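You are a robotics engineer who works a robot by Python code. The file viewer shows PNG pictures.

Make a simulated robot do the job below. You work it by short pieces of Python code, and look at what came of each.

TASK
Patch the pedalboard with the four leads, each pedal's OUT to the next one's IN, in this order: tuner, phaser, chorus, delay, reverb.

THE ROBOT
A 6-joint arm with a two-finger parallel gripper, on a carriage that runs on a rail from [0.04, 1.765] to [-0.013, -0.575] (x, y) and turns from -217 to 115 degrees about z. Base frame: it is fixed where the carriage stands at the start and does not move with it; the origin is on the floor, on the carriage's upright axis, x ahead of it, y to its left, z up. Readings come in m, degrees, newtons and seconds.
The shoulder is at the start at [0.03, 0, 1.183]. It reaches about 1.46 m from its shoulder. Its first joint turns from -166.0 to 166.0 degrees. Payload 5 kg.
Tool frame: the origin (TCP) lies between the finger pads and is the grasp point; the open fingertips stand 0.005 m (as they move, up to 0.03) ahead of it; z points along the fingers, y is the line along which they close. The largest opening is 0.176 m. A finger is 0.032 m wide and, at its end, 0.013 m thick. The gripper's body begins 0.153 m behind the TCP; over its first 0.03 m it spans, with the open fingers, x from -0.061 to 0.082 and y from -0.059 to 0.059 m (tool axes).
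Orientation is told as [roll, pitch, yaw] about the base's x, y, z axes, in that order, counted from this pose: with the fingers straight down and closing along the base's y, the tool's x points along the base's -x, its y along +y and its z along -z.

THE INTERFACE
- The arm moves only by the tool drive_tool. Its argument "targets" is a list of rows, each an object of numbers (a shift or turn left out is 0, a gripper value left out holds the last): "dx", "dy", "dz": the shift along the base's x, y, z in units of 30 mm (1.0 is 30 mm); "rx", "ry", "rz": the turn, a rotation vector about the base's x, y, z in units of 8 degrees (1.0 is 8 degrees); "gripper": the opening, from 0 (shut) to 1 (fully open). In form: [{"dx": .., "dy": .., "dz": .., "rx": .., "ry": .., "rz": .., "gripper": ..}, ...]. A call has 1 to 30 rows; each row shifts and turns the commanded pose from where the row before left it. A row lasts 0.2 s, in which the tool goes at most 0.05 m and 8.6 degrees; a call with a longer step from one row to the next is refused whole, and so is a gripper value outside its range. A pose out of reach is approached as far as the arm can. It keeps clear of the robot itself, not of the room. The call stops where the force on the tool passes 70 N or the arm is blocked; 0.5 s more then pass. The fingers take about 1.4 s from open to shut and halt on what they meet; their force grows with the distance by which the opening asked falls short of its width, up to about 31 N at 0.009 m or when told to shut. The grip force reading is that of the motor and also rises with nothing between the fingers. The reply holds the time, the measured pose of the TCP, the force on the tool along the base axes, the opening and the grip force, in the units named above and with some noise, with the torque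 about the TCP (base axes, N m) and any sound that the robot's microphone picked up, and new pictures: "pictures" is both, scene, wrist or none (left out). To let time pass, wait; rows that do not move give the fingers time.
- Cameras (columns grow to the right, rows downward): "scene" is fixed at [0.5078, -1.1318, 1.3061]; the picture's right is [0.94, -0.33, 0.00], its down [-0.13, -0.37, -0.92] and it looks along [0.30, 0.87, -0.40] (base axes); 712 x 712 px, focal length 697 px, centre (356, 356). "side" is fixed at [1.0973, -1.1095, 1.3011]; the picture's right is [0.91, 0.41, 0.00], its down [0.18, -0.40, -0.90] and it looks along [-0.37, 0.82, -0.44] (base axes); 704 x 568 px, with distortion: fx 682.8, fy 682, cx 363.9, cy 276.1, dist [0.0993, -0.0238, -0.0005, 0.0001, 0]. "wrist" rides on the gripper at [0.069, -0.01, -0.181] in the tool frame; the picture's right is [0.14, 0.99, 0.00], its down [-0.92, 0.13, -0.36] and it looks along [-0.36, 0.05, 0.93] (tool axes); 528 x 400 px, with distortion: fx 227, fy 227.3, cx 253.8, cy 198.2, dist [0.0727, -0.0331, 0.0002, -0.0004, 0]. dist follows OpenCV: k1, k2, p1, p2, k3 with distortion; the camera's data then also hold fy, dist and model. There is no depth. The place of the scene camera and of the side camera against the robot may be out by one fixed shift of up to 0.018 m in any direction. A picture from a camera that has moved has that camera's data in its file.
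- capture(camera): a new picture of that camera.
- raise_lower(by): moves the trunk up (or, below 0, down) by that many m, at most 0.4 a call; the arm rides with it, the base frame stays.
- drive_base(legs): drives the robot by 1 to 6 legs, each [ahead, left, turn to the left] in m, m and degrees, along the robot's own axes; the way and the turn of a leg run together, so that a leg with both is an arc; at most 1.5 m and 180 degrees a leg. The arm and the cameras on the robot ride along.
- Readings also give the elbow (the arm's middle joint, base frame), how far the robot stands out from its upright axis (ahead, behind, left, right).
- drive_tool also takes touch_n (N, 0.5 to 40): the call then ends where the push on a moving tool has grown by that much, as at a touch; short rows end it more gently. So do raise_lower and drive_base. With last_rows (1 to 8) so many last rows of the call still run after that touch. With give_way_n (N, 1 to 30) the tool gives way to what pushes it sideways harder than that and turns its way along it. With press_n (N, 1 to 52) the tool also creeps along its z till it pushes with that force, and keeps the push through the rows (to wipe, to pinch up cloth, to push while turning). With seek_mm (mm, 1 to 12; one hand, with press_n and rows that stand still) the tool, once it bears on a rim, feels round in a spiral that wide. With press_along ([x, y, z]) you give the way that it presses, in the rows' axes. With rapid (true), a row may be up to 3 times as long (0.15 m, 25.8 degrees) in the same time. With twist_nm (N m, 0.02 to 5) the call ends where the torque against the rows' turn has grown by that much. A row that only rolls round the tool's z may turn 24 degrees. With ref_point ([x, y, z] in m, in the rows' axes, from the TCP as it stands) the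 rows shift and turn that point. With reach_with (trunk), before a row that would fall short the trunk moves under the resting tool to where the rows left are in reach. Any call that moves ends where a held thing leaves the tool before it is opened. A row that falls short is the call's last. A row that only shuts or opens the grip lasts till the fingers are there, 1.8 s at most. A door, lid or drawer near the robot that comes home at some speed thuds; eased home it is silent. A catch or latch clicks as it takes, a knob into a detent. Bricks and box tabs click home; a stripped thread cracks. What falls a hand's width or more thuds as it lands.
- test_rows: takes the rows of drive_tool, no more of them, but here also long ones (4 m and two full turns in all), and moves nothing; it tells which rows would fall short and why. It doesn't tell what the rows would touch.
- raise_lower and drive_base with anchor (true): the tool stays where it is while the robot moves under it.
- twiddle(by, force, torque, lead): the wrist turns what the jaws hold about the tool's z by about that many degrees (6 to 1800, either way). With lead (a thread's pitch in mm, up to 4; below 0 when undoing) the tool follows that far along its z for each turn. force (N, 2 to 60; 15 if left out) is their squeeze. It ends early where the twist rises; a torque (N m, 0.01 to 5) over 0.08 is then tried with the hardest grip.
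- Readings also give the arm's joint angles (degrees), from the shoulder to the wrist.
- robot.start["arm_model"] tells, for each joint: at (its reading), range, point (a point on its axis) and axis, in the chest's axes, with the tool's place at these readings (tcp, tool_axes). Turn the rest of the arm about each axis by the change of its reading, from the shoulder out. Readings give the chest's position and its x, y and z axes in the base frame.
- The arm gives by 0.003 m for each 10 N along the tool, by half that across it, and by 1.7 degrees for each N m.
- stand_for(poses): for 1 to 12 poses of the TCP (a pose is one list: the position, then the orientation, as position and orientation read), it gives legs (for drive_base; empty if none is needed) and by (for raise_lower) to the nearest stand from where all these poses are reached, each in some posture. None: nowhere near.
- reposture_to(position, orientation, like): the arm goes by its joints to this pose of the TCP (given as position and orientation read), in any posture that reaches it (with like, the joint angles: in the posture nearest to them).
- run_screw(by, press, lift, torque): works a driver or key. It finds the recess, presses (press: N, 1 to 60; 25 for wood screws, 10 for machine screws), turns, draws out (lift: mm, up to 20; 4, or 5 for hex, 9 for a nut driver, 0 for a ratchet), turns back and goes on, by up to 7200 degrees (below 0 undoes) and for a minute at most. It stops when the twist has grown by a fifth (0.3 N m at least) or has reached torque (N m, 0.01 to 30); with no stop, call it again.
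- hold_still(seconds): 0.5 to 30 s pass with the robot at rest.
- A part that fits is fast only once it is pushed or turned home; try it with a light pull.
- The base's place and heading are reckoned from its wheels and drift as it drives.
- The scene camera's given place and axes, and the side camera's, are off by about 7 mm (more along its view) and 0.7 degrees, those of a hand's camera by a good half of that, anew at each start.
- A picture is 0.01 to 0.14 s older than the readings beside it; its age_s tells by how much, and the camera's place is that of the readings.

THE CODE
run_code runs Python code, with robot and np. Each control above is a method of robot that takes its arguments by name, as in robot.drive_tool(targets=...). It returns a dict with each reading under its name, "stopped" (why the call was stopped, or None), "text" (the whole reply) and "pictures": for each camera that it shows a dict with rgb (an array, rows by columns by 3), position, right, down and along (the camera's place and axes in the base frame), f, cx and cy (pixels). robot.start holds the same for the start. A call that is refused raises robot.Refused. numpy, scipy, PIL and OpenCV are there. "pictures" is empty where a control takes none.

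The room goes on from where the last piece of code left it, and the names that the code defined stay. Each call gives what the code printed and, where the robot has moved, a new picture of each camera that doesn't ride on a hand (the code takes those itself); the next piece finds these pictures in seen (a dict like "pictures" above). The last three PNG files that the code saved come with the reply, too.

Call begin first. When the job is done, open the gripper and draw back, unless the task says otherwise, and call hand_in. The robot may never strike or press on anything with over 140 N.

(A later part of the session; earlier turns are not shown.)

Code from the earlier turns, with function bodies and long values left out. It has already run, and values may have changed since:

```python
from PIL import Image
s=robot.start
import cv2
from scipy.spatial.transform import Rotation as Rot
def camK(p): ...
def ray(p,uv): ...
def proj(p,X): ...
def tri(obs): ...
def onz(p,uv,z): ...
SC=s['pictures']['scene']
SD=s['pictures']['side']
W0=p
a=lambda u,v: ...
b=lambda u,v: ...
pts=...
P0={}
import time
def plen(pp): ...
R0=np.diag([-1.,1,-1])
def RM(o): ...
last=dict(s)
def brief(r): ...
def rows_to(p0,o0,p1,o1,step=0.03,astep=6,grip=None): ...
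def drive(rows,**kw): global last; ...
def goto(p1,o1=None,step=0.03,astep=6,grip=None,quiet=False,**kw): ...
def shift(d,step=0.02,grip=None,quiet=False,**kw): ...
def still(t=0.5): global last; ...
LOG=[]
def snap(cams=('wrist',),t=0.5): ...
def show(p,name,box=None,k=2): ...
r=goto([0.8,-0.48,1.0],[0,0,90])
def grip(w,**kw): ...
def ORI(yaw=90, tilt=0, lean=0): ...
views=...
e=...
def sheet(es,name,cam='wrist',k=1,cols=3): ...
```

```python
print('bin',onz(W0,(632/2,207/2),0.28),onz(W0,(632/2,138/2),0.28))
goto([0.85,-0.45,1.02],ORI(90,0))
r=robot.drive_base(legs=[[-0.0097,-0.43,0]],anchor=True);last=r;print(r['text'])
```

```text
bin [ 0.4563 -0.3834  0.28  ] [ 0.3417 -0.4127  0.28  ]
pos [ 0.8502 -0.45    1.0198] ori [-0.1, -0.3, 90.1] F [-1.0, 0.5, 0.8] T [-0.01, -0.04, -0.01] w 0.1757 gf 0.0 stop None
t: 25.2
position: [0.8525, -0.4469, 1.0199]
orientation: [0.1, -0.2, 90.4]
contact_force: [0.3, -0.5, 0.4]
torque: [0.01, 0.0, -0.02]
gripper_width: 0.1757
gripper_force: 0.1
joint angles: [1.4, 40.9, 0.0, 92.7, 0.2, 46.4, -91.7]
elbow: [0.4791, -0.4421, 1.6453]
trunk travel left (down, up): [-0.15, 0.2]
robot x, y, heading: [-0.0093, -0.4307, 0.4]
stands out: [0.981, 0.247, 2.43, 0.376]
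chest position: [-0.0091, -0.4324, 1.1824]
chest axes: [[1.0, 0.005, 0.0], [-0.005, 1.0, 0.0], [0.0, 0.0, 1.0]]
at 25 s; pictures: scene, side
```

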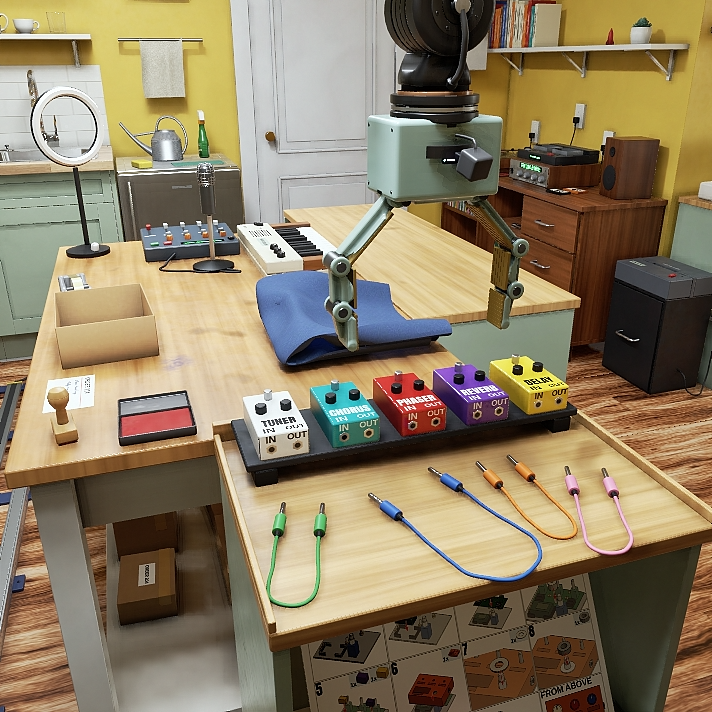

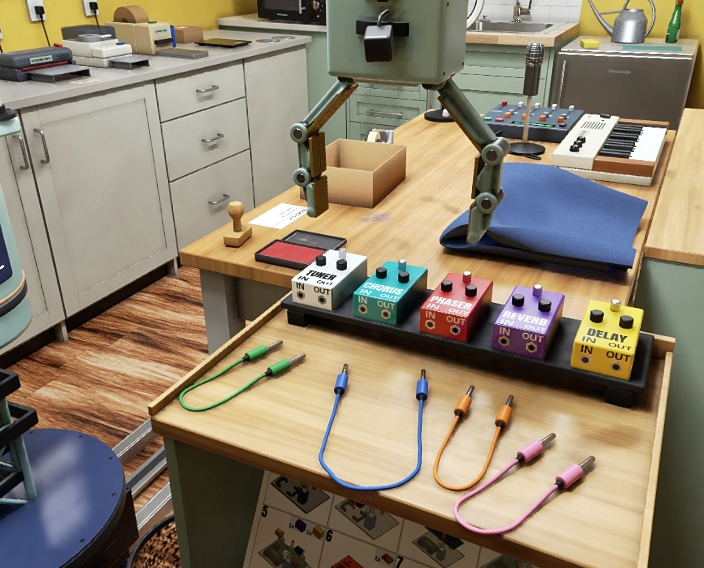

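```python
N0=len(LOG)
views=[([0.68,-0.43,0.90],ORI(90,45)),([0.78,-0.43,0.90],ORI(90,45)),([0.875,-0.43,0.90],ORI(90,45)),([0.97,-0.43,0.90],ORI(90,45)),([1.04,-0.43,0.90],ORI(90,40)),
([1.04,-0.45,0.92],ORI(90,10)),([0.95,-0.46,0.95],ORI(60,20)),([0.87,-0.46,0.95],ORI(125,20)),([0.80,-0.47,0.96],ORI(90,20,25)),([0.85,-0.47,0.96],ORI(90,20,-25)),
([0.72,-0.46,0.92],ORI(55,15)),([0.70,-0.46,0.90],ORI(90,0)),([0.80,-0.46,0.90],ORI(90,0)),([0.90,-0.46,0.90],ORI(90,0)),([1.0,-0.46,0.90],ORI(90,0))]
for P,o in views:
    t=robot.test_rows(targets=rows_to(last['position'],last['orientation'],P,o))['text']
    if 'every row' not in t: print(P,t);continue
    r=goto(P,o,quiet=True)
    if r['stopped']: print(r['text']);break
    e=snap(('wrist','scene','side'))
sheet(LOG[N0:N0+9],'a.png');sheet(LOG[N0+9:],'b.png')
for i in range(4):
    q=robot.capture(camera='wrist')['pictures']['wrist'];print(q['position'],q['right'],q['along'])
```

```text
snap 5 [ 0.6793 -0.4311  0.9007] [ -0.1 -45.1  89.9] 0.1757 [0.4, 0.3, -0.2]
snap 6 [ 0.7813 -0.4304  0.899 ] [  0.  -44.9  90. ] 0.1757 [-0.2, -0.4, 0.6]
snap 7 [ 0.8738 -0.4286  0.9007] [  0.1 -45.   90. ] 0.1757 [0.6, -0.4, -0.1]
snap 8 [ 0.9697 -0.4303  0.8987] [  0.1 -45.   90. ] 0.1757 [-0.8, 0.2, 0.2]
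snap 9 [ 1.0399 -0.4305  0.9012] [ -0.2 -40.   90.1] 0.1757 [-0.3, 0.4, 0.0]
snap 10 [ 1.0393 -0.4504  0.9187] [  0.1 -10.1  89.9] 0.1757 [0.3, 0.3, 0.0]
snap 11 [ 0.9504 -0.4578  0.9493] [ 10.2 -17.   58.3] 0.1757 [-0.4, -0.1, -0.1]
snap 12 [ 0.8704 -0.4606  0.9511] [-11.7 -16.5 127. ] 0.1757 [0.2, -0.1, -0.5]
snap 13 [ 0.7993 -0.471   0.96  ] [ 26.2 -17.8  81.4] 0.1757 [-0.2, 0.4, -0.2]
snap 14 [ 0.8511 -0.4703  0.962 ] [-25.3 -18.1  98.5] 0.1757 [-0.4, 0.2, -0.9]
snap 15 [ 0.7195 -0.4611  0.9198] [  7.6 -12.3  54.1] 0.1757 [0.0, 0.5, -0.4]
snap 16 [ 0.6995 -0.4584  0.8987] [ 0.  -0.4 90.2] 0.1757 [0.4, 0.0, 0.3]
snap 17 [ 0.7971 -0.4603  0.8996] [ 0.3  0.3 90.3] 0.1757 [-0.4, 0.4, 0.3]
snap 18 [ 0.9006 -0.4588  0.9009] [-0.1  0.  89.6] 0.1757 [0.1, 0.3, 0.2]
snap 19 [ 1.003  -0.4614  0.8992] [-0.2  0.1 90.1] 0.1757 [0.2, -0.3, -0.9]
[ 1.0125 -0.5282  1.0799] [-0.99   -0.1413 -0.0026] [-0.0483  0.3558 -0.9333]
[ 1.0125 -0.5282  1.0799] [-0.99   -0.1413 -0.0026] [-0.0483  0.3558 -0.9333]
[ 1.0125 -0.5282  1.0799] [-0.99   -0.1413 -0.0026] [-0.0483  0.3558 -0.9333]
[ 1.0125 -0.5282  1.0799] [-0.99   -0.1413 -0.0026] [-0.0483  0.3558 -0.9333]
at 58 s; pictures: scene, side, a.png, b.png
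```

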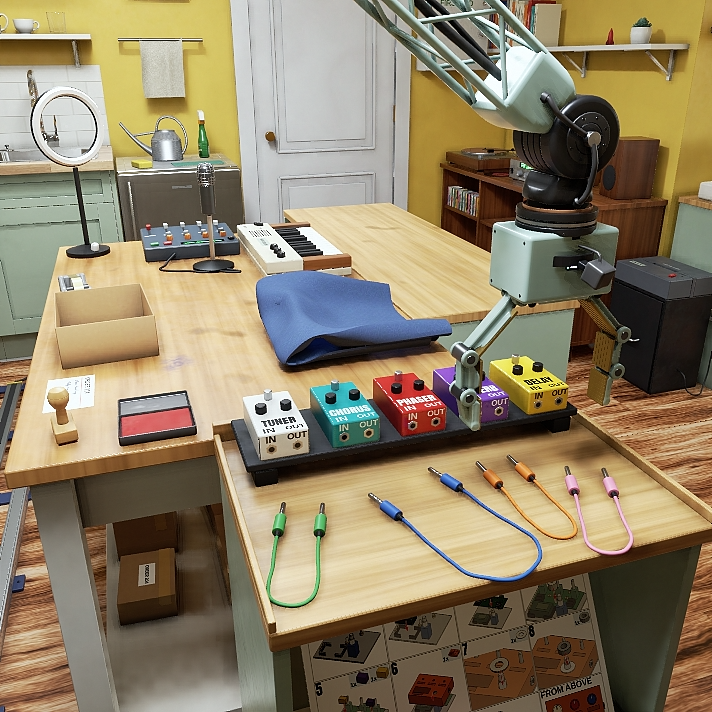

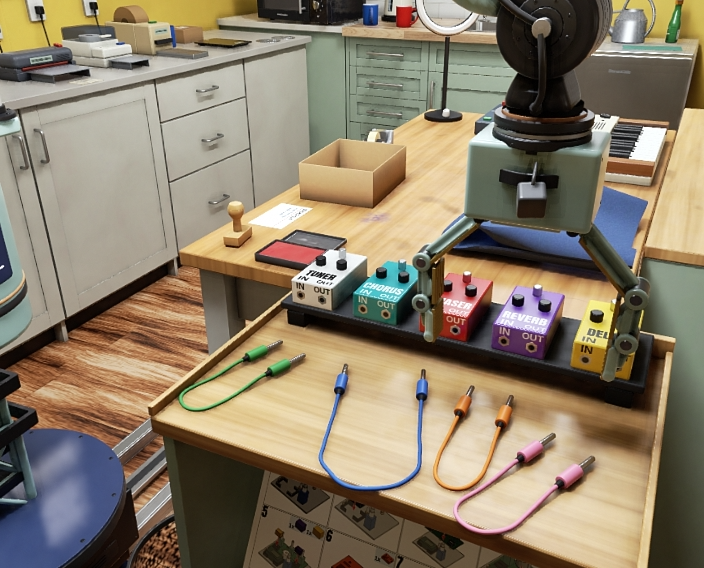

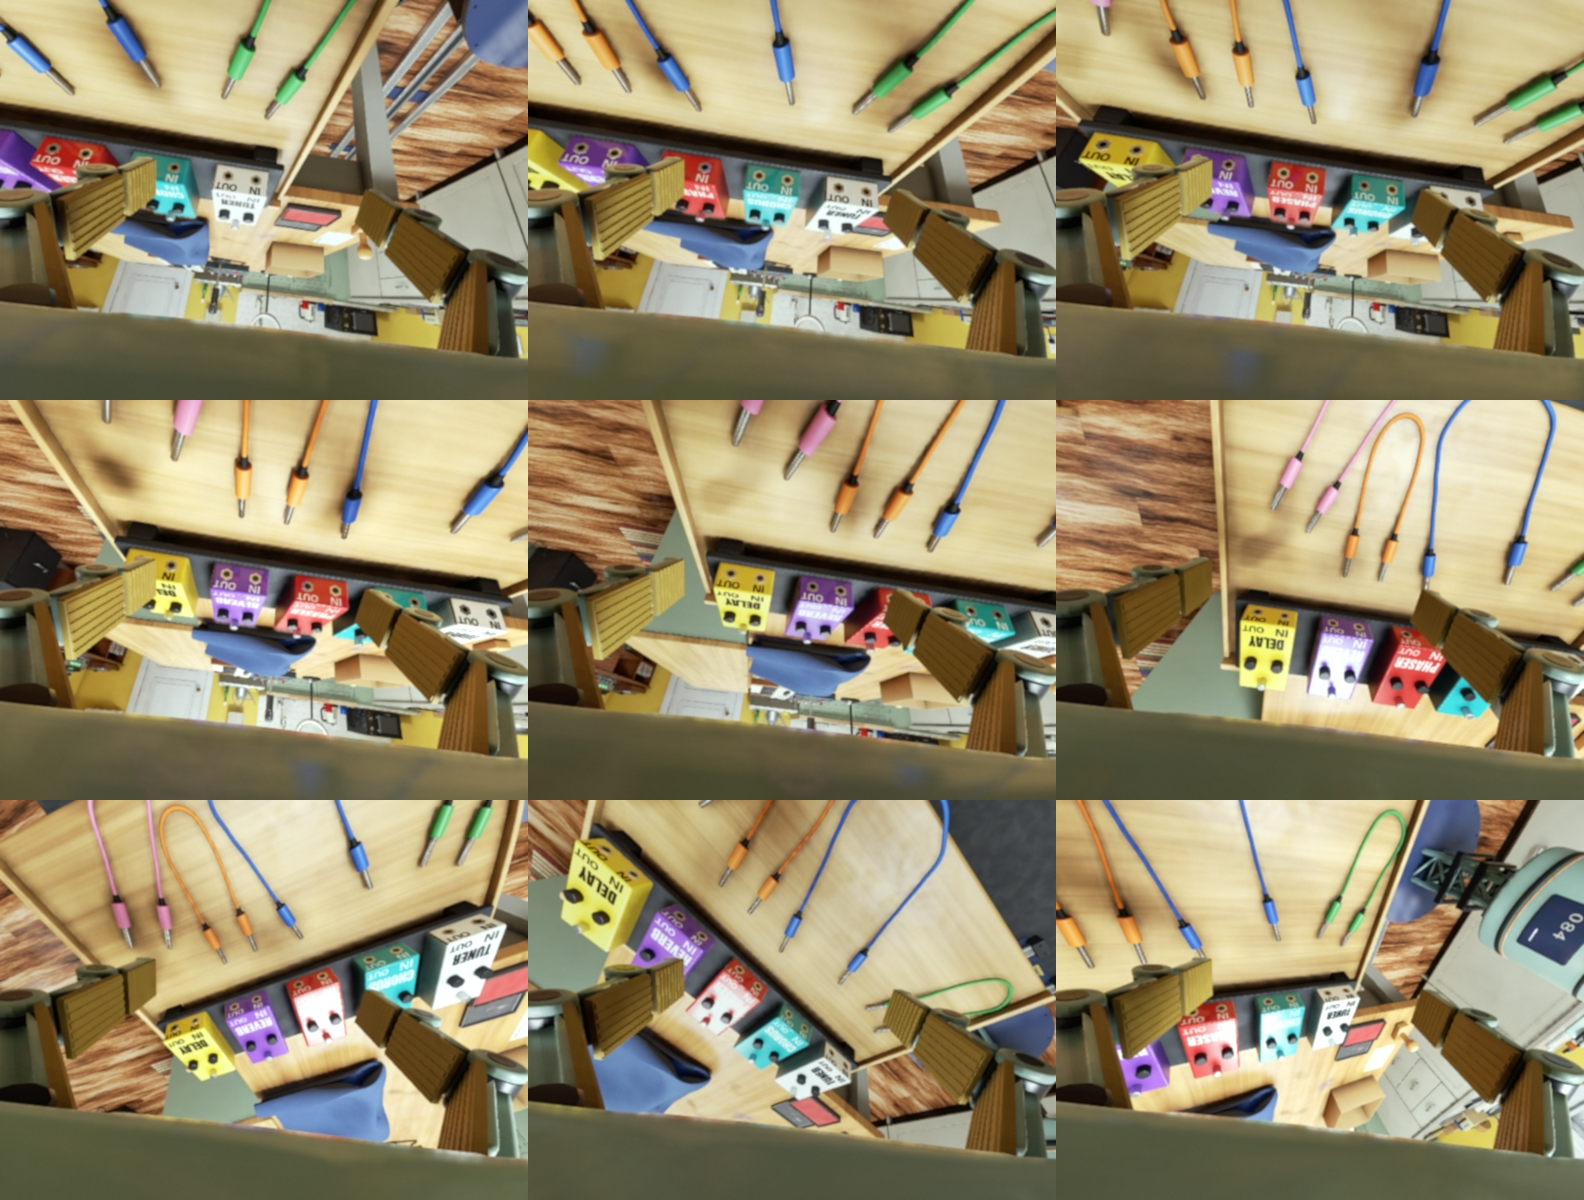

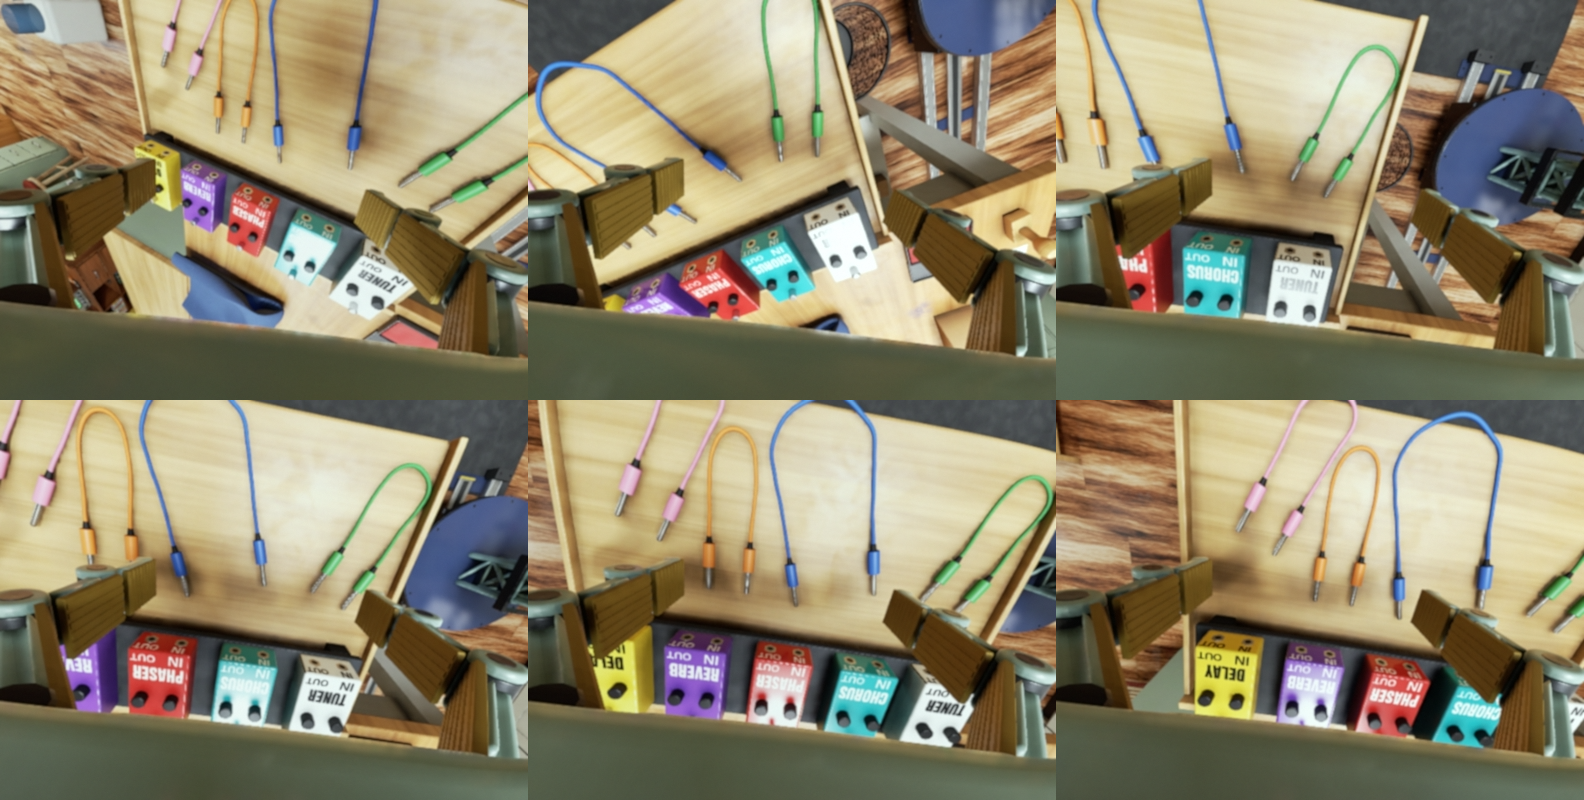

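```python
# camera in tool
Rs=[];ts=[]
for e in LOG:
    K,d,R,c=camK(e['wrist']);T=RM(e['ori']);Rs.append(T.T@R.T);ts.append(T.T@(c-e['pos']))
Rtc=Rot.from_matrix(Rs).mean().as_matrix();ttc=np.mean(ts,0);print(Rtc,ttc,np.std(ts,0))
def toolpose(p):
    K,d,R,c=camK(p);T=R.T@Rtc.T;return c-T@ttc,T
for e in LOG: 
    P,T=toolpose(e['wrist']);print((P-e['pos'])*1000,Rot.from_matrix(T@R0).as_euler('xyz',degrees=True)-e['ori'])
X,er=tri([(LOG[5]['wrist'],(228,176)),(LOG[6]['wrist'],(838-528,190)),(LOG[17]['wrist'],(314,663-400))]);print(X,er,X-P0['tOUT'])
off=X-P0['tOUT']
JN=['tIN','tOUT','cIN','cOUT','pIN','pOUT','rIN','rOUT','dIN','dOUT']
J={k:P0[k]+off for k in JN}
def patches(J,es,names,half=9,k=5,fn='a.png',marks=None):
    rows=[]
    for i,e in es:
        row=[]
        for n in names:
            u=proj(e,J[n]);
            M=np.array([[1/k,0,u[0]-half],[0,1/k,u[1]-half]])
            im=cv2.warpAffine(e['rgb'],M,(2*half*k,2*half*k),flags=cv2.INTER_CUBIC|cv2.WARP_INVERSE_MAP)
            cv2.circle(im,(half*k,half*k),1,(0,255,0),-1)
            if marks and (i,n) in marks:
                q=(marks[i,n]-u+half)*k;cv2.circle(im,(int(round(q[0])),int(round(q[1]))),2,(255,0,0),-1)
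            row.append(im)
        rows.append(np.hstack(row))
    Image.fromarray(np.vstack(rows)).save(fn)
patches(J,[(i,LOG[i]['wrist']) for i in range(5,20)],JN)
```

```text
[[ 0.1382 -0.923  -0.359 ]
 [ 0.9904  0.1287  0.0504]
 [-0.0003 -0.3625  0.932 ]] [ 0.0684 -0.0094 -0.1802] [0.0008 0.001  0.0008]
[ 1.1853  0.8336 -0.9788] [ 0.0792 -0.0289 -0.0977]
[ 1.0984  0.8431 -0.9759] [ 0.0776 -0.0316 -0.0044]
[ 0.349  -0.188   1.7666] [-0.0996 -0.033  -0.0079]
[ 0.777   0.0656 -1.0418] [-0.0167 -0.1523  0.1279]
[ 0.6197 -0.8338 -1.1817] [ 0.0808 -0.0066 -0.1295]
[-0.0609 -0.4398 -0.4583] [-0.0232  0.01   -0.0561]
[-1.9823  0.3816 -0.0269] [-0.     -0.0979  0.083 ]
[-0.4276 -0.6808 -0.2476] [-0.035   0.0439  0.0637]
[-0.8362 -0.6089 -0.9669] [-0.0522  0.1474 -0.0136]
[-1.5986  0.3906 -0.3679] [ 0.024  -0.0324  0.0445]
[1.3043 0.4613 0.2285] [-0.0081  0.1134 -0.0283]
[-0.2307  0.6083  1.2721] [0.1384 0.0197 0.0766]
[ 0.5208 -0.5358 -0.2136] [-0.0513 -0.0171  0.0629]
[-0.7491 -0.7744  1.0146] [-0.074   0.0139  0.033 ]
[-0.4695 -0.6048  0.7121] [-0.1527  0.0748  0.133 ]
[-0.4557  2.6536 -1.113 ] [ 0.0467  0.0188 -0.0048]
[-0.1006 -0.0971  0.2635] [ 0.0684  0.1203 -0.1523]
[ 1.1438 -0.1729  1.2135] [-0.057  -0.1791 -0.1615]
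[ 1.6187 -0.5429 -0.393 ] [-0.1125 -0.0208  0.0004]
[0.4767 1.0115 0.2607] [0.0047 0.0885 0.0772]
[ 0.7095 -0.3661  0.8495] [0.0014180496100829906, 0.0017549731798256064, 0.0008085240512688302] [0.0133 0.0001 0.0012]
at 58 s; pictures: a.png
```

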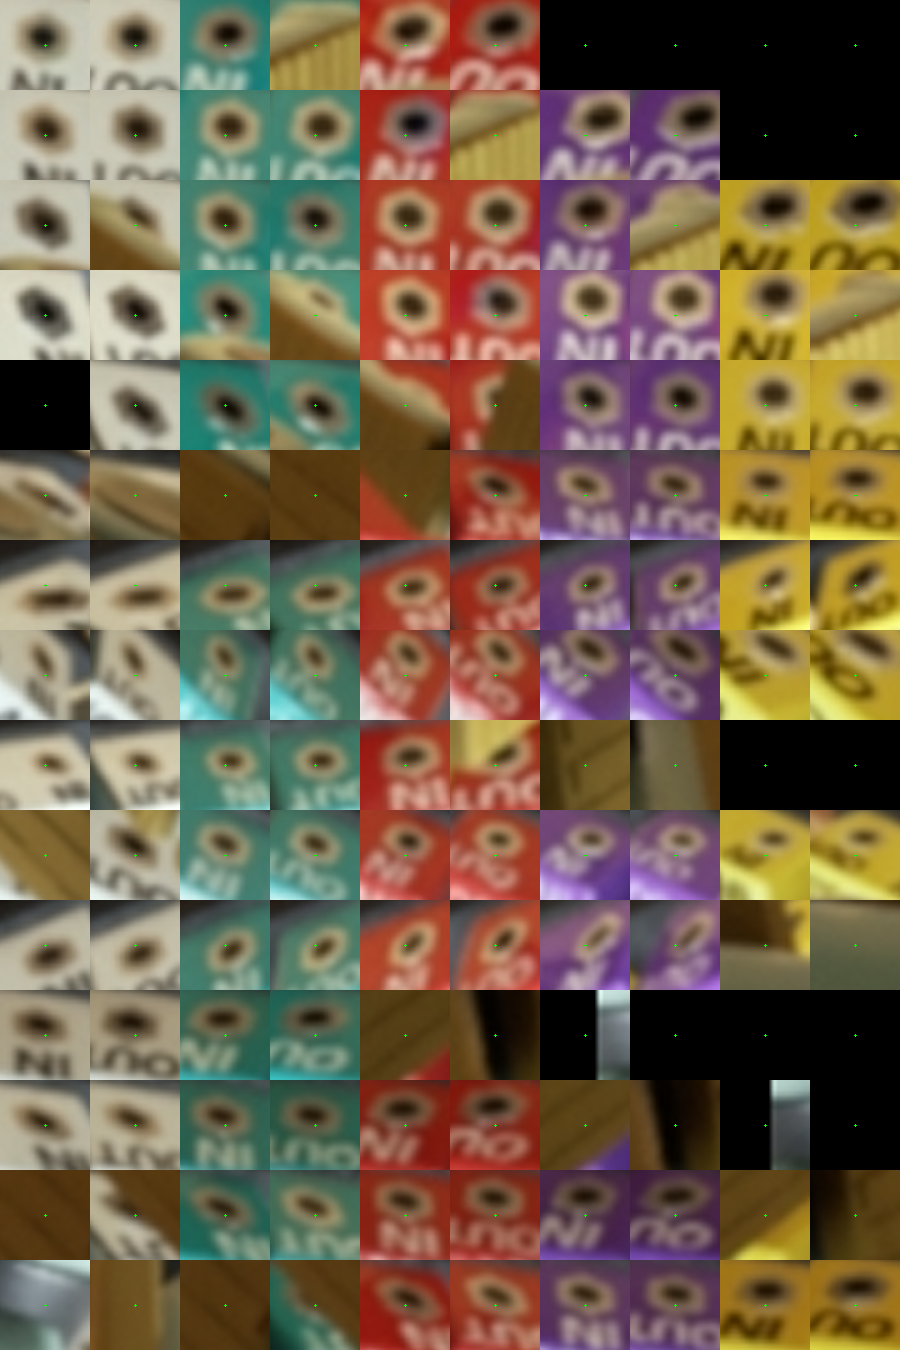

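```python
from scipy.optimize import least_squares
from scipy import ndimage as ndi
def darkc(p,u,rad=4.5,k=6,half=9):
    M=np.array([[1/k,0,u[0]-half],[0,1/k,u[1]-half]])
    im=cv2.warpAffine(p['rgb'].astype(np.float32),M,(2*half*k,2*half*k),flags=cv2.INTER_CUBIC|cv2.WARP_INVERSE_MAP).max(2)
    yy,xx=np.mgrid[:2*half*k,:2*half*k]
    m=np.hypot(xx-half*k,yy-half*k)<rad*k
    sm=ndi.gaussian_filter(im,k*0.6)
    iy,ix=np.unravel_index(np.argmin(np.where(m,sm,999)),im.shape)
    lo=sm[iy,ix];rr=np.hypot(xx-ix,yy-iy);hi=np.median(im[(rr>2.5*k)&(rr<4*k)])
    th=lo+0.4*(hi-lo)
    lab,n=ndi.label(im<th);b=(lab==lab[iy,ix])&(lab>0)
    w=(th-im)*b
    if w.sum()<=0: return None
    return np.array([(w*xx).sum()/w.sum()/k+u[0]-half,(w*yy).sum()/w.sum()/k+u[1]-half])
valid={5:[0,1,2,4,5],6:[0,1,2,3,4,6,7],7:[0,2,3,4,5,6,8,9],8:[0,1,2,4,5,6,7,8],9:[1,2,3,6,7,8,9],10:[5,6,7,8,9],11:range(10),12:range(10),13:[0,1,2,3,4],14:range(1,10),15:range(8),16:range(4),17:range(6),18:[2,3,4,5,6,7],19:[4,5,6,7,8,9]}
OBS={}
for i,l in valid.items():
    for j in l:
        c=darkc(LOG[i]['wrist'],proj(LOG[i]['wrist'],J[JN[j]])+[0.5,-2.3],rad=3)
        if c is not None: OBS[i,JN[j]]=c
# fixed cams: mean of pictures
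FO={}
for n in JN:
    FO['scene',n]=darkc(SC,np.array(a(*pts[n][0])),rad=2);FO['side',n]=darkc(SD,np.array(b(*pts[n][1])),rad=2)
patches(J,[(i,LOG[i]['wrist']) for i in range(5,20)],JN,marks=OBS)
def mk(p,R,c):
    q=dict(p);q['right'],q['down'],q['along']=R;q['position']=c;return q
def wcam(e,x,mode=0):
    P,T=toolpose(e['wrist'])
    if mode==1:P=e['pos']
    Rc=T@Rtc@Rot.from_rotvec(x[:3]).as_matrix()
    return mk(e['wrist'],Rc.T,P+T@(ttc+x[3:6]))
def res(x,mode):
    out=[];X=x[6:].reshape(-1,3)
    cams={i:wcam(LOG[i],x,mode) for i in valid}
    for i in valid:
        ns=[n for n in JN if (i,n) in OBS]
        out.append((proj(cams[i],X[[JN.index(n) for n in ns]])-np.array([OBS[i,n] for n in ns])).ravel())
    out.append(x[:3]/0.01*0.2);out.append(x[3:6]/0.004*0.2)
    return np.concatenate(out)
sol={}
for mode in (0,1):
    x0=np.r_[np.zeros(6),np.array([J[n] for n in JN]).ravel()]
    o=least_squares(res,x0,args=(mode,),loss='soft_l1',f_scale=0.4,x_scale=0.001);sol[mode]=o
    print(mode,'rms',np.sqrt(np.mean(o.fun**2)),np.degrees(o.x[:3]),o.x[3:6]*1000);print(o.x[6:].reshape(-1,3))
```

```text
0 rms 1.6626432489915985 [-0.0616 -0.3249 -0.4482] [-3.6014 -3.5865 -1.9518]
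[[ 0.6813 -0.3645  0.8518]
 [ 0.7152 -0.3652  0.8517]
 [ 0.7781 -0.3665  0.8517]
 [ 0.8122 -0.3674  0.8519]
 [ 0.8753 -0.3681  0.8516]
 [ 0.9095 -0.3687  0.8513]
 [ 0.9724 -0.3699  0.8513]
 [ 1.0063 -0.3713  0.8517]
 [ 1.0692 -0.3728  0.8521]
 [ 1.1033 -0.3734  0.8519]]
1 rms 1.6973399188500733 [-0.0189 -0.1767 -0.3227] [-2.9771 -3.0335 -2.5414]
[[ 0.6804 -0.3652  0.8522]
 [ 0.7144 -0.3661  0.852 ]
 [ 0.7772 -0.3674  0.852 ]
 [ 0.8113 -0.3684  0.852 ]
 [ 0.8741 -0.3694  0.8519]
 [ 0.9079 -0.37    0.8516]
 [ 0.9711 -0.3719  0.852 ]
 [ 1.0049 -0.3727  0.8517]
 [ 1.0679 -0.3742  0.8519]
 [ 1.1019 -0.3746  0.8515]]
at 58 s; pictures: a.png
```

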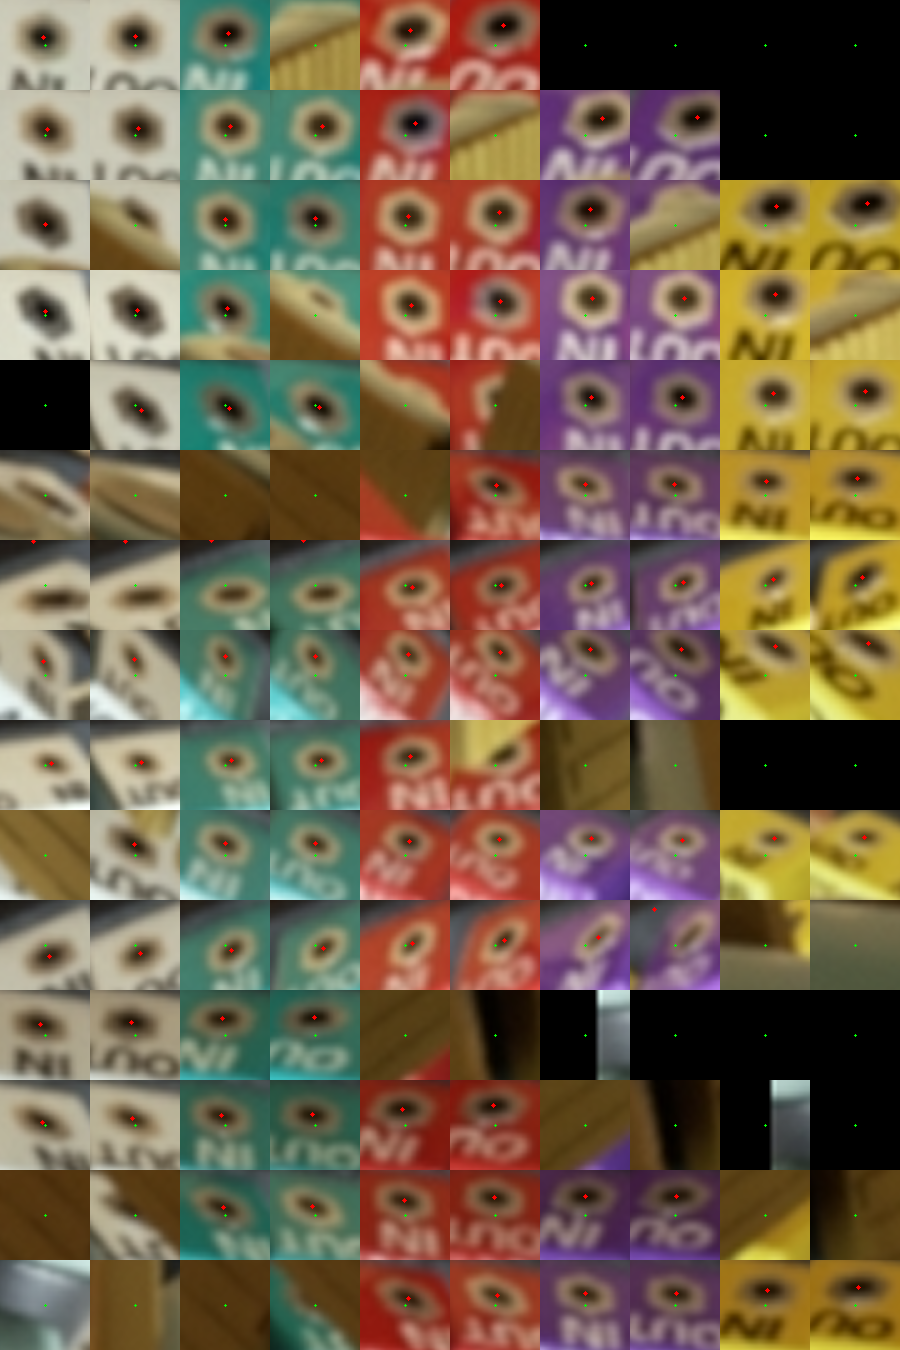

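```python
xs=sol[0].x
for i,l in valid.items():
    cam=wcam(LOG[i],xs,0)
    for j in l:
        OBS[i,JN[j]]=darkc(cam,proj(cam,xs[6:].reshape(-1,3)[j]),rad=1.5)
for mode in (0,1):
    o=least_squares(res,sol[mode].x,args=(mode,),loss='soft_l1',f_scale=0.4,x_scale=0.001);sol[mode]=o
    print(mode,'rms',np.sqrt(np.mean(o.fun**2)),np.degrees(o.x[:3]),o.x[3:6]*1000);print(o.x[6:].reshape(-1,3))
    k=0
    for i in valid:
        n=len(valid[i]);rr=o.fun[k:k+2*n].reshape(-1,2);k+=2*n;print(i,rr.mean(0).round(2),rr.std(0).round(2))
    C=np.linalg.inv(o.jac.T@o.jac)*np.mean(o.fun**2);print('sd',np.sqrt(np.diag(C))[:9]*1000)
```

```text
0 rms 0.4257849822706075 [-0.0484 -0.362  -0.5015] [-3.688  -3.9933 -1.9737]
[[ 0.6818 -0.3642  0.8519]
 [ 0.7158 -0.3649  0.8516]
 [ 0.7787 -0.3663  0.8517]
 [ 0.8128 -0.3672  0.8519]
 [ 0.8759 -0.3681  0.8517]
 [ 0.9101 -0.3688  0.8515]
 [ 0.973  -0.3699  0.8514]
 [ 1.0069 -0.3709  0.8518]
 [ 1.0698 -0.3729  0.8524]
 [ 1.1038 -0.3735  0.8523]]
5 [ 0.14 -0.16] [0.18 0.05]
6 [-1.   -0.16] [0.14 0.2 ]
7 [-0.02 -0.03] [0.25 0.12]
8 [-0.44  0.91] [0.31 0.16]
9 [-0.54 -0.41] [0.27 0.13]
10 [0.52 0.35] [0.1  0.09]
11 [ 0.17 -0.05] [0.11 0.23]
12 [ 0.38 -0.2 ] [0.2  0.35]
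13 [-0.12  0.3 ] [0.05 0.07]
14 [-0.12  0.09] [0.31 0.18]
15 [-0.25 -0.56] [0.23 0.19]
16 [0.07 0.41] [0.07 0.02]
17 [ 0.29 -0.1 ] [0.11 0.06]
18 [0.39 0.6 ] [0.15 0.08]
19 [ 0.03 -0.14] [0.08 0.13]
sd [1.8233 1.2895 0.7459 0.6507 0.4926 0.3576 0.4189 0.4801 0.5108]
1 rms 0.37530226845252146 [ 0.0071 -0.2268 -0.3605] [-3.2088 -3.1335 -2.5749]
[[ 0.6807 -0.365   0.8523]
 [ 0.7147 -0.3658  0.852 ]
 [ 0.7776 -0.3671  0.852 ]
 [ 0.8116 -0.3681  0.8521]
 [ 0.8745 -0.3693  0.852 ]
 [ 0.9082 -0.37    0.8518]
 [ 0.9714 -0.3719  0.8522]
 [ 1.0053 -0.3727  0.8522]
 [ 1.0682 -0.3741  0.8522]
 [ 1.1022 -0.3746  0.8518]]
5 [-0.33 -0.14] [0.09 0.09]
6 [0.15 0.62] [0.13 0.1 ]
7 [ 0.08 -0.22] [0.19 0.1 ]
8 [0.22 0.13] [0.14 0.1 ]
9 [ 0.41 -0.48] [0.42 0.21]
10 [-0.27  0.14] [0.07 0.05]
11 [0.04 0.09] [0.15 0.24]
12 [ 0.38 -0.05] [0.1  0.22]
13 [0.32 0.18] [0.08 0.09]
14 [-0.36  0.27] [0.15 0.09]
15 [ 0.34 -0.41] [0.23 0.16]
16 [-0.07  0.49] [0.14 0.09]
17 [-0.72  0.06] [0.1  0.08]
18 [-0.85 -0.59] [0.16 0.07]
19 [-0.14  0.08] [0.15 0.03]
sd [1.6898 1.1561 0.601  0.6044 0.424  0.3092 0.3604 0.4145 0.4875]
at 58 s; pictures: none, as the robot has not moved
```

```python
PN=['g1','g2','b1','b2','o1','o2','p1','p2']
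def crop(p,u,half,k):
    M=np.array([[1/k,0,u[0]-half],[0,1/k,u[1]-half]])
    return cv2.warpAffine(p['rgb'],M,(2*half*k,2*half*k),flags=cv2.INTER_CUBIC|cv2.WARP_INVERSE_MAP)
def score(im,c):
    im=im.astype(np.float32)+8;r,g,bb=im[...,0],im[...,1],im[...,2];S=r+g+bb
    return {'g':(g-r)/S,'b':(bb-r)/S,'o':(r-bb)/S+1.5*(r-g)/S,'p':(bb-g)/S,'k':-np.maximum(np.maximum(r,g),bb)/255}[c]
def blob(p,u,c,half=26,k=4,sr=3):
    H,Wd=p['rgb'].shape[:2]
    if not(12<u[0]<Wd-12 and 12<u[1]<H-12):return None
    im=crop(p,u,half,k);sc=score(im,c);n=half*k
    yy,xx=np.mgrid[:2*n,:2*n];rr=np.hypot(xx-n,yy-n)
    hi=np.percentile(sc[rr<sr*k],70);lo=np.median(sc) if c!='k' else np.percentile(sc[rr<12*k],70)
    m=sc>(lo+hi)/2
    if c!='k': m&=im.max(2)>70
    m=ndi.binary_fill_holes(m)
    m=cv2.morphologyEx(m.astype(np.uint8),cv2.MORPH_OPEN,cv2.getStructuringElement(cv2.MORPH_ELLIPSE,(6*k+1,6*k+1)))
    lab,_=ndi.label(m);l=lab[n,n]
    if l==0:return None
    bm=lab==l
    if bm[0].any() or bm[-1].any() or bm[:,0].any() or bm[:,-1].any():return None
    return np.array([xx[bm].mean()/k+u[0]-half,yy[bm].mean()/k+u[1]-half]),bm.sum()/k/k
off=np.mean([sol[1].x[6:].reshape(-1,3)[j]-P0[n] for j,n in enumerate(JN)],0);print(off)
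X0={n:sol[1].x[6:].reshape(-1,3)[j] for j,n in enumerate(JN)}
FO={k:v for k,v in FO.items() if k[1] in JN}
for n in PN:
    c0=P0[n+'tip']*0.33+P0[n+'back']*0.67;X0[n]=c0+off
    for cn,cam,f,ii in(('scene',SC,a,0),('side',SD,b,1)):
        u=np.array(f(*pts[n+'tip'][ii]))*0.33+np.array(f(*pts[n+'back'][ii]))*0.67
        q=blob(cam,u,n[0]);
        if q: FO[cn,n]=q[0]
    for i in valid:
        cam=wcam(LOG[i],sol[1].x,1);q=blob(cam,proj(cam,X0[n]),n[0])
        if q: OBS[i,n]=q[0]
kn={'k0':((122,236),(513,92)),'k1':((199,224),(575,103)),'k2':((332,204),(694,128)),'k3':((403,193),(761,141)),'k4':((529,175),(889,167)),'k5':((596,164),(963,181)),'k6':((716,146),(1105,210)),'k7':((779,136),(1185,226)),'k8':((893,118),(1340,257)),'k9':((953,110),(1429,275))}
for n,(u,v) in kn.items():
    X0[n]=tri([(SC,a(*u)),(SD,b(*v))])[0]+off
    for cn,cam,uu in(('scene',SC,a(*u)),('side',SD,b(*v))):
        q=blob(cam,np.array(uu),'k',half=14)
        if q: FO[cn,n]=q[0]
    for i in valid:
        cam=wcam(LOG[i],sol[1].x,1);q=blob(cam,proj(cam,X0[n]),'k',half=14)
        if q and 40<q[1]<220: OBS[i,n]=q[0]
AN=list(X0);VI=list(valid)
def fcam(p,x):
    K,d,R,c=camK(p);return mk(p,(R.T@Rot.from_rotvec(x[:3]).as_matrix()).T,c+x[3:6])
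def wcam2(e,x,dv=np.zeros(6)):
    P,T=toolpose(e['wrist']);P=(P+e['pos'])/2+dv[:3];T=Rot.from_rotvec(dv[3:]).as_matrix()@T
    Rc=T@Rtc@Rot.from_rotvec(x[:3]).as_matrix()
    return mk(e['wrist'],Rc.T,P+T@(ttc+x[3:6]))
def res2(x,ret=False):
    out=[];keys=[];X=x[18:18+3*len(AN)].reshape(-1,3);dv=x[18+3*len(AN):].reshape(-1,6)
    for k,i in enumerate(VI+['scene','side']):
        cam=wcam2(LOG[i],x,dv[k]) if k<len(VI) else fcam(SC if i=='scene' else SD,x[6:12] if i=='scene' else x[12:18])
        O=OBS if k<len(VI) else FO
        ns=[n for n in AN if (i,n) in O];keys+=[(i,n) for n in ns]
        w=np.array([1/0.15 if n in JN else 1/0.35 for n in ns])[:,None]
        out.append(((proj(cam,X[[AN.index(n) for n in ns]])-np.array([O[i,n] for n in ns]))*(1 if ret else w)).ravel())
    if ret:return keys,np.concatenate(out).reshape(-1,2)
    out+= [x[:3]/0.007,x[3:6]/0.004,x[6:9]/0.012,x[9:12]/0.02,x[12:15]/0.012,x[15:18]/0.02,dv[:,:3].ravel()/0.0005,dv[:,3:].ravel()/0.0008]
    return np.concatenate(out)
x0=np.r_[sol[1].x[:6],0,0,0,off,0,0,0,off,np.array([X0[n] for n in AN]).ravel(),np.zeros(6*len(VI))]
t0=time.time()
for it in range(2):
    o=least_squares(res2,x0,loss='soft_l1',f_scale=1.5,x_scale=0.001,max_nfev=25);x0=o.x
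    keys,rr=res2(o.x,True);bad=[k for k,r_ in zip(keys,rr) if np.linalg.norm(r_)>1.2]
    print(len(keys),np.sqrt(np.mean(rr**2)),bad,time.time()-t0)
    for k in bad:(OBS if k in OBS else FO).pop(k)
XB=o.x
print(np.degrees(XB[:3]),XB[3:6]*1000,np.degrees(XB[6:9]),XB[9:12]*1000,np.degrees(XB[12:15]),XB[15:18]*1000)
PT=dict(zip(AN,XB[18:18+3*len(AN)].reshape(-1,3)))
for n in AN:print(n,PT[n])
dv=XB[18+3*len(AN):].reshape(-1,6)
for k,i in enumerate(VI): print(i,dv[k,:3]*1000,(toolpose(LOG[i]['wrist'])[0]-LOG[i]['pos'])*500)
```

```text
[ 0.0176 -0.0001  0.0032]
300 0.7527937544544308 [(7, 'b1'), (7, 'o1'), (7, 'o2'), (8, 'b2'), (8, 'k9'), (9, 'o2'), (11, 'k1'), (12, 'k0'), (12, 'k1'), (13, 'k0'), (14, 'k5'), (14, 'k6'), (15, 'b2'), (15, 'o2'), (15, 'k3'), (15, 'k4'), (16, 'b2'), (16, 'k1'), (17, 'o1'), (17, 'k1'), (18, 'k1'), (18, 'k3'), (19, 'o1'), ('scene', 'b1'), ('scene', 'o1'), ('scene', 'o2'), ('scene', 'k1'), ('scene', 'k3'), ('scene', 'k5'), ('side', 'b1'), ('side', 'b2'), ('side', 'o1'), ('side', 'o2'), ('side', 'k0'), ('side', 'k1'), ('side', 'k9')] 5.049337387084961
264 0.3207117607843253 [(8, 'b1'), (9, 'b2'), (13, 'k1'), (14, 'k4'), ('side', 'k8')] 7.034888982772827
[-0.0964 -0.2846 -0.4711] [-3.1855 -3.5077 -2.3315] [ 1.0349 -0.4537  0.5765] [24.0422 -6.7506 -6.9408] [ 0.1346  0.995  -0.0517] [ 3.2502 -7.1533 -3.5634]
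tIN [ 0.6809 -0.3646  0.852 ]
tOUT [ 0.7149 -0.3652  0.8518]
cIN [ 0.7779 -0.3666  0.8519]
cOUT [ 0.812  -0.3675  0.852 ]
pIN [ 0.8749 -0.3687  0.852 ]
pOUT [ 0.909  -0.3693  0.8518]
rIN [ 0.972  -0.371   0.8521]
rOUT [ 1.006  -0.3718  0.8522]
dIN [ 1.0689 -0.3731  0.8521]
dOUT [ 1.103  -0.3735  0.8518]
g1 [ 0.666  -0.4622  0.8096]
g2 [ 0.7104 -0.4791  0.8097]
b1 [ 0.7986 -0.4786  0.8078]
b2 [ 0.8942 -0.4494  0.8079]
o1 [ 0.9501 -0.4594  0.8026]
o2 [ 0.9976 -0.4596  0.8043]
p1 [ 1.0361 -0.5075  0.8086]
p2 [ 1.0793 -0.5281  0.8087]
k0 [ 0.6828 -0.3038  0.8767]
k1 [ 0.7169 -0.3054  0.8785]
k2 [ 0.7802 -0.3064  0.8772]
k3 [ 0.814 -0.306  0.877]
k4 [ 0.8771 -0.3106  0.8788]
k5 [ 0.9112 -0.3106  0.8783]
k6 [ 0.974  -0.312   0.8788]
k7 [ 1.0081 -0.3105  0.8781]
k8 [ 1.0707 -0.3113  0.8792]
k9 [ 1.1047 -0.3127  0.8799]
5 [ 0.1563 -0.2453 -0.3331] [-0.0304 -0.2199 -0.2292]
6 [ 0.3277 -0.1096  0.3422] [-0.9912  0.1908 -0.0134]
7 [-0.1204  0.2934 -0.4155] [-0.2138 -0.3404 -0.1238]
8 [0.119  0.0998 0.6919] [-0.4181 -0.3045 -0.4835]
9 [-0.0516 -0.1966 -0.3288] [-0.7993  0.1953 -0.184 ]
10 [-0.1319  0.3032  0.1282] [0.6522 0.2307 0.1142]
11 [-0.2254 -0.1484  0.2854] [-0.1154  0.3041  0.6361]
12 [-0.2881 -0.7214  0.284 ] [ 0.2604 -0.2679 -0.1068]
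13 [-0.154   0.0154  0.2309] [-0.3746 -0.3872  0.5073]
14 [ 0.4934  0.6964 -0.2631] [-0.2347 -0.3024  0.3561]
15 [-0.4299 -0.7794 -0.3168] [-0.2278  1.3268 -0.5565]
16 [-0.1017  0.1759  0.3019] [-0.0503 -0.0486  0.1318]
17 [ 0.1795  0.038  -0.1005] [ 0.5719 -0.0865  0.6068]
18 [ 0.226   0.13   -0.0609] [ 0.8093 -0.2715 -0.1965]
19 [ 0.0221  0.2414 -0.332 ] [0.2384 0.5058 0.1304]
at 58 s; pictures: none, as the robot has not moved
```

```python
SCc=lambda p:mk(p,*camK(fcam(SC,XB[6:12]))[2:])
SDc=lambda p:mk(p,*camK(fcam(SD,XB[12:18]))[2:])
def cams(e):
    d={}
    if 'wrist' in e:d['wrist']=wcam2(e,XB)
    if 'scene' in e:d['scene']=SCc(e['scene'])
    if 'side' in e:d['side']=SDc(e['side'])
    return d
def pose(e):
    P,T=toolpose(e['wrist']);return (P+e['pos'])/2,T
def ortho(cam,x0,x1,y0,y1,z,res=0.0005,grid=0.01,lab=True):
    xs=np.arange(x0,x1,res);ys=np.arange(y1,y0,-res);XX,YY=np.meshgrid(xs,ys)
    U=proj(cam,np.c_[XX.ravel(),YY.ravel(),np.full(XX.size,z)]).reshape(*XX.shape,2).astype(np.float32)
    im=cv2.remap(cam['rgb'],U[...,0],U[...,1],cv2.INTER_CUBIC)
    if grid:
        for gx in np.arange(np.ceil(x0/grid),x1/grid)*grid:
            for gy in np.arange(np.ceil(y0/grid),y1/grid)*grid:
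                cv2.circle(im,(int(round((gx-x0)/res)),int(round((y1-gy)/res))),1,(255,0,0),-1)
        st=max(1,int(np.ceil(45*res/grid)))
        for n in np.arange(np.ceil(x0/grid),x1/grid):
            if n%st==0:cv2.putText(im,'%d'%round(n*grid*1000),(int((n*grid-x0)/res)-14,12),0,0.42,(255,0,0),1)
        for n in np.arange(np.ceil(y0/grid),y1/grid):
            if n%st==0:cv2.putText(im,'%d'%round(n*grid*1000),(0,int((y1-n*grid)/res)+4),0,0.42,(255,0,0),1)
    return im
def save(ims,fn,vert=False):
    if not isinstance(ims,list):ims=[ims]
    Image.fromarray((np.vstack if vert else np.hstack)(ims)).save(fn)
YAW=88.75
goto([0.76,-0.56,0.90],ORI(YAW),grip=0.015/0.176)
goto([0.76,-0.56,0.85])
e=snap(('wrist',))
r=shift([0,0,-0.03],step=0.002,touch_n=3);print(r['text'])
e=snap(('wrist','scene','side'),t=1);print(pose(e)[0])
r=shift([0,0,0.04])
save([ortho(cams(LOG[i])['wrist'],0.63,0.76,-0.53,-0.40,0.808,0.00025) for i in (5,15,16)],'a.png')
```

```text
pos [ 0.7584 -0.5603  0.9007] ori [-0.4, -0.5, 88.8] F [-0.5, 0.0, 0.6] T [0.03, 0.03, -0.02] w 0.0145 gf 0.0 stop None
pos [ 0.7606 -0.5613  0.8515] ori [0.2, -0.2, 89.0] F [0.0, 0.7, 2.9] T [-0.01, -0.08, 0.0] w 0.0145 gf 0.2 stop None
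snap 20 [ 0.7607 -0.5614  0.8512] [ 0.1 -0.2 89. ] 0.0145 [0.6, -0.1, -0.6]
pos [ 0.7607 -0.5595  0.8278] ori [0.1, -0.2, 89.0] F [-0.3, -0.1, 0.4] T [-0.02, -0.02, -0.02] w 0.0145 gf 0.0 stop stopped in row 13: the force on the tool changed by as much as was asked; the commanded pose now lies on the row's line, as far along as the tool got
t: 64.3
position: [0.7607, -0.5595, 0.8278]
orientation: [0.1, -0.2, 89.0]
contact_force: [-0.3, -0.1, 0.4]
torque: [-0.02, -0.02, -0.02]
gripper_width: 0.0145
gripper_force: 0.0
joint angles: [10.2, 49.2, 0.0, 107.1, 0.4, 23.8, -99.2]
elbow: [0.5359, -0.5183, 1.5721]
joints allow a turn about the tool's z of: [270.0, -70.0]
trunk travel left (down, up): [-0.15, 0.2]
robot x, y, heading: [-0.0092, -0.4308, 0.4]
stands out: [0.832, 0.247, 2.43, 0.376]
chest position: [-0.0091, -0.4325, 1.1824]
chest axes: [[1.0, 0.005, 0.0001], [-0.005, 1.0, 0.0], [-0.0001, 0.0, 1.0]]
stopped in row 13: the force on the tool changed by as much as was asked; the commanded pose now lies on the row's line, as far along as the tool got
snap 21 [ 0.7608 -0.5595  0.8278] [ 0.1 -0.2 89. ] 0.0145 [-0.1, 0.2, 0.5]
[ 0.7608 -0.5591  0.8282]
pos [ 0.761  -0.5603  0.867 ] ori [0.1, -0.2, 88.9] F [0.2, -0.2, -0.7] T [0.03, 0.09, -0.03] w 0.0145 gf 0.0 stop None
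at 66 s; pictures: scene, side, a.png
```

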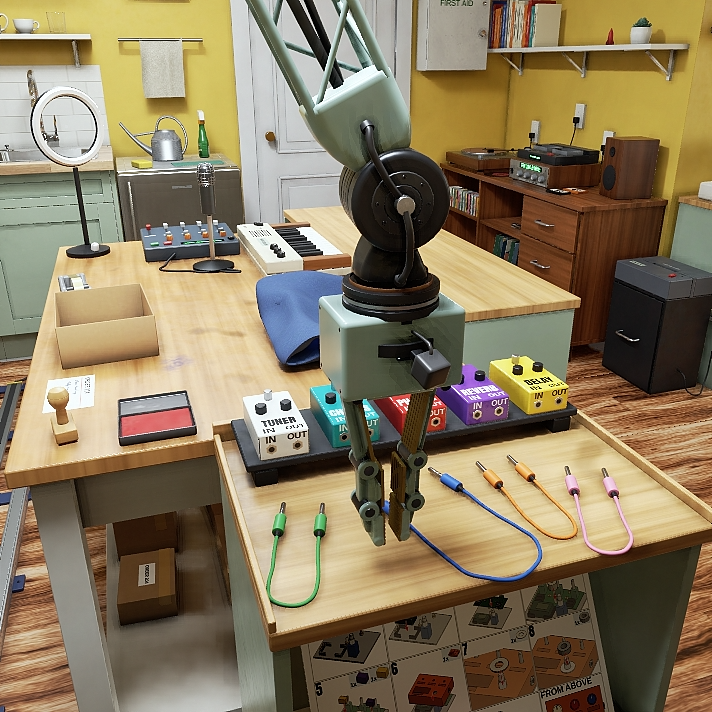

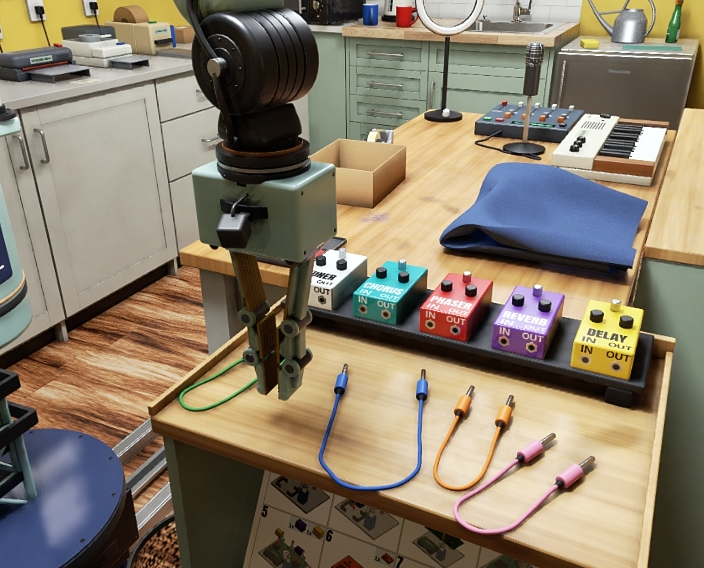

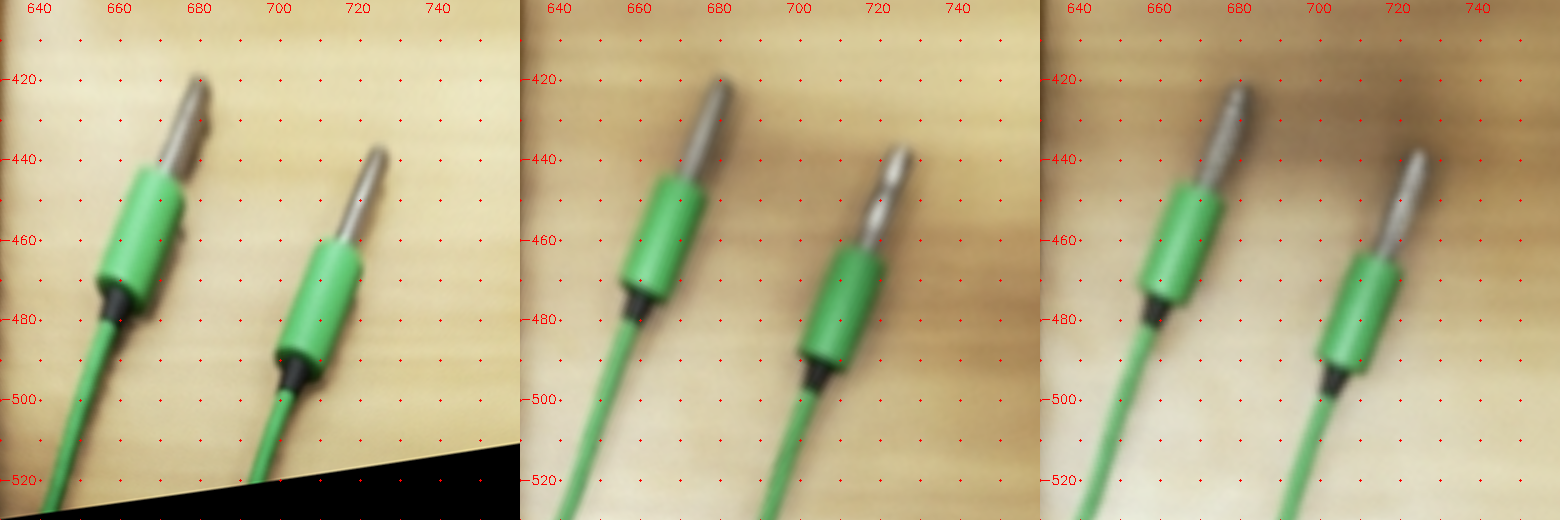

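```python
PARTS=[(0.015,0.040,0.0032,0.0032),(-0.015,0.015,0.0065,0.0065),(-0.023,-0.015,0.0025,0.0042)]
def axis(hd,pitch=0):
    h,p_=np.radians([hd,pitch]);return np.array([np.sin(h)*np.cos(p_),np.cos(h)*np.cos(p_),np.sin(p_)])
def cylpts(c,ax,s0,s1,r0,r1,n=24):
    u=np.cross(ax,[0.01,0,1]);u/=np.linalg.norm(u);v=np.cross(ax,u);t=np.linspace(0,2*np.pi,n,endpoint=False)
    ring=np.outer(np.cos(t),u)+np.outer(np.sin(t),v)
    return np.vstack([c+ax*s0+ring*r0,c+ax*s1+ring*r1])
def overlay(cam,c,ax,half=40,k=5,extra=(),center=None,draw=True):
    u=proj(cam,c+ax*0.01 if center is None else center);im=crop(cam,u,half,k).copy()
    if draw:
      for P_ in PARTS:
        q=(proj(cam,cylpts(c,ax,*P_))-u+half)*k
        h=cv2.convexHull((q*16).astype(np.int32));cv2.polylines(im,[h],True,(255,0,0),1,cv2.LINE_AA,4)
    for X in extra:
        q=(proj(cam,X)-u+half)*k;cv2.drawMarker(im,(int(round(q[0])),int(round(q[1]))),(0,255,255),cv2.MARKER_CROSS,9,1)
    return im
c=np.array([0.6653,-0.4590,0.805]);ax=axis(21)
vs=[cams(LOG[i])['wrist'] for i in (5,6,13,14,15,16)]+[cams(LOG[19])['scene'],cams(LOG[19])['side']]
ims=[overlay(v,c,ax) for v in vs]
save([np.hstack(ims[:4]),np.hstack(ims[4:])],'a.png',True)
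```

```text
at 66 s; pictures: a.png
```

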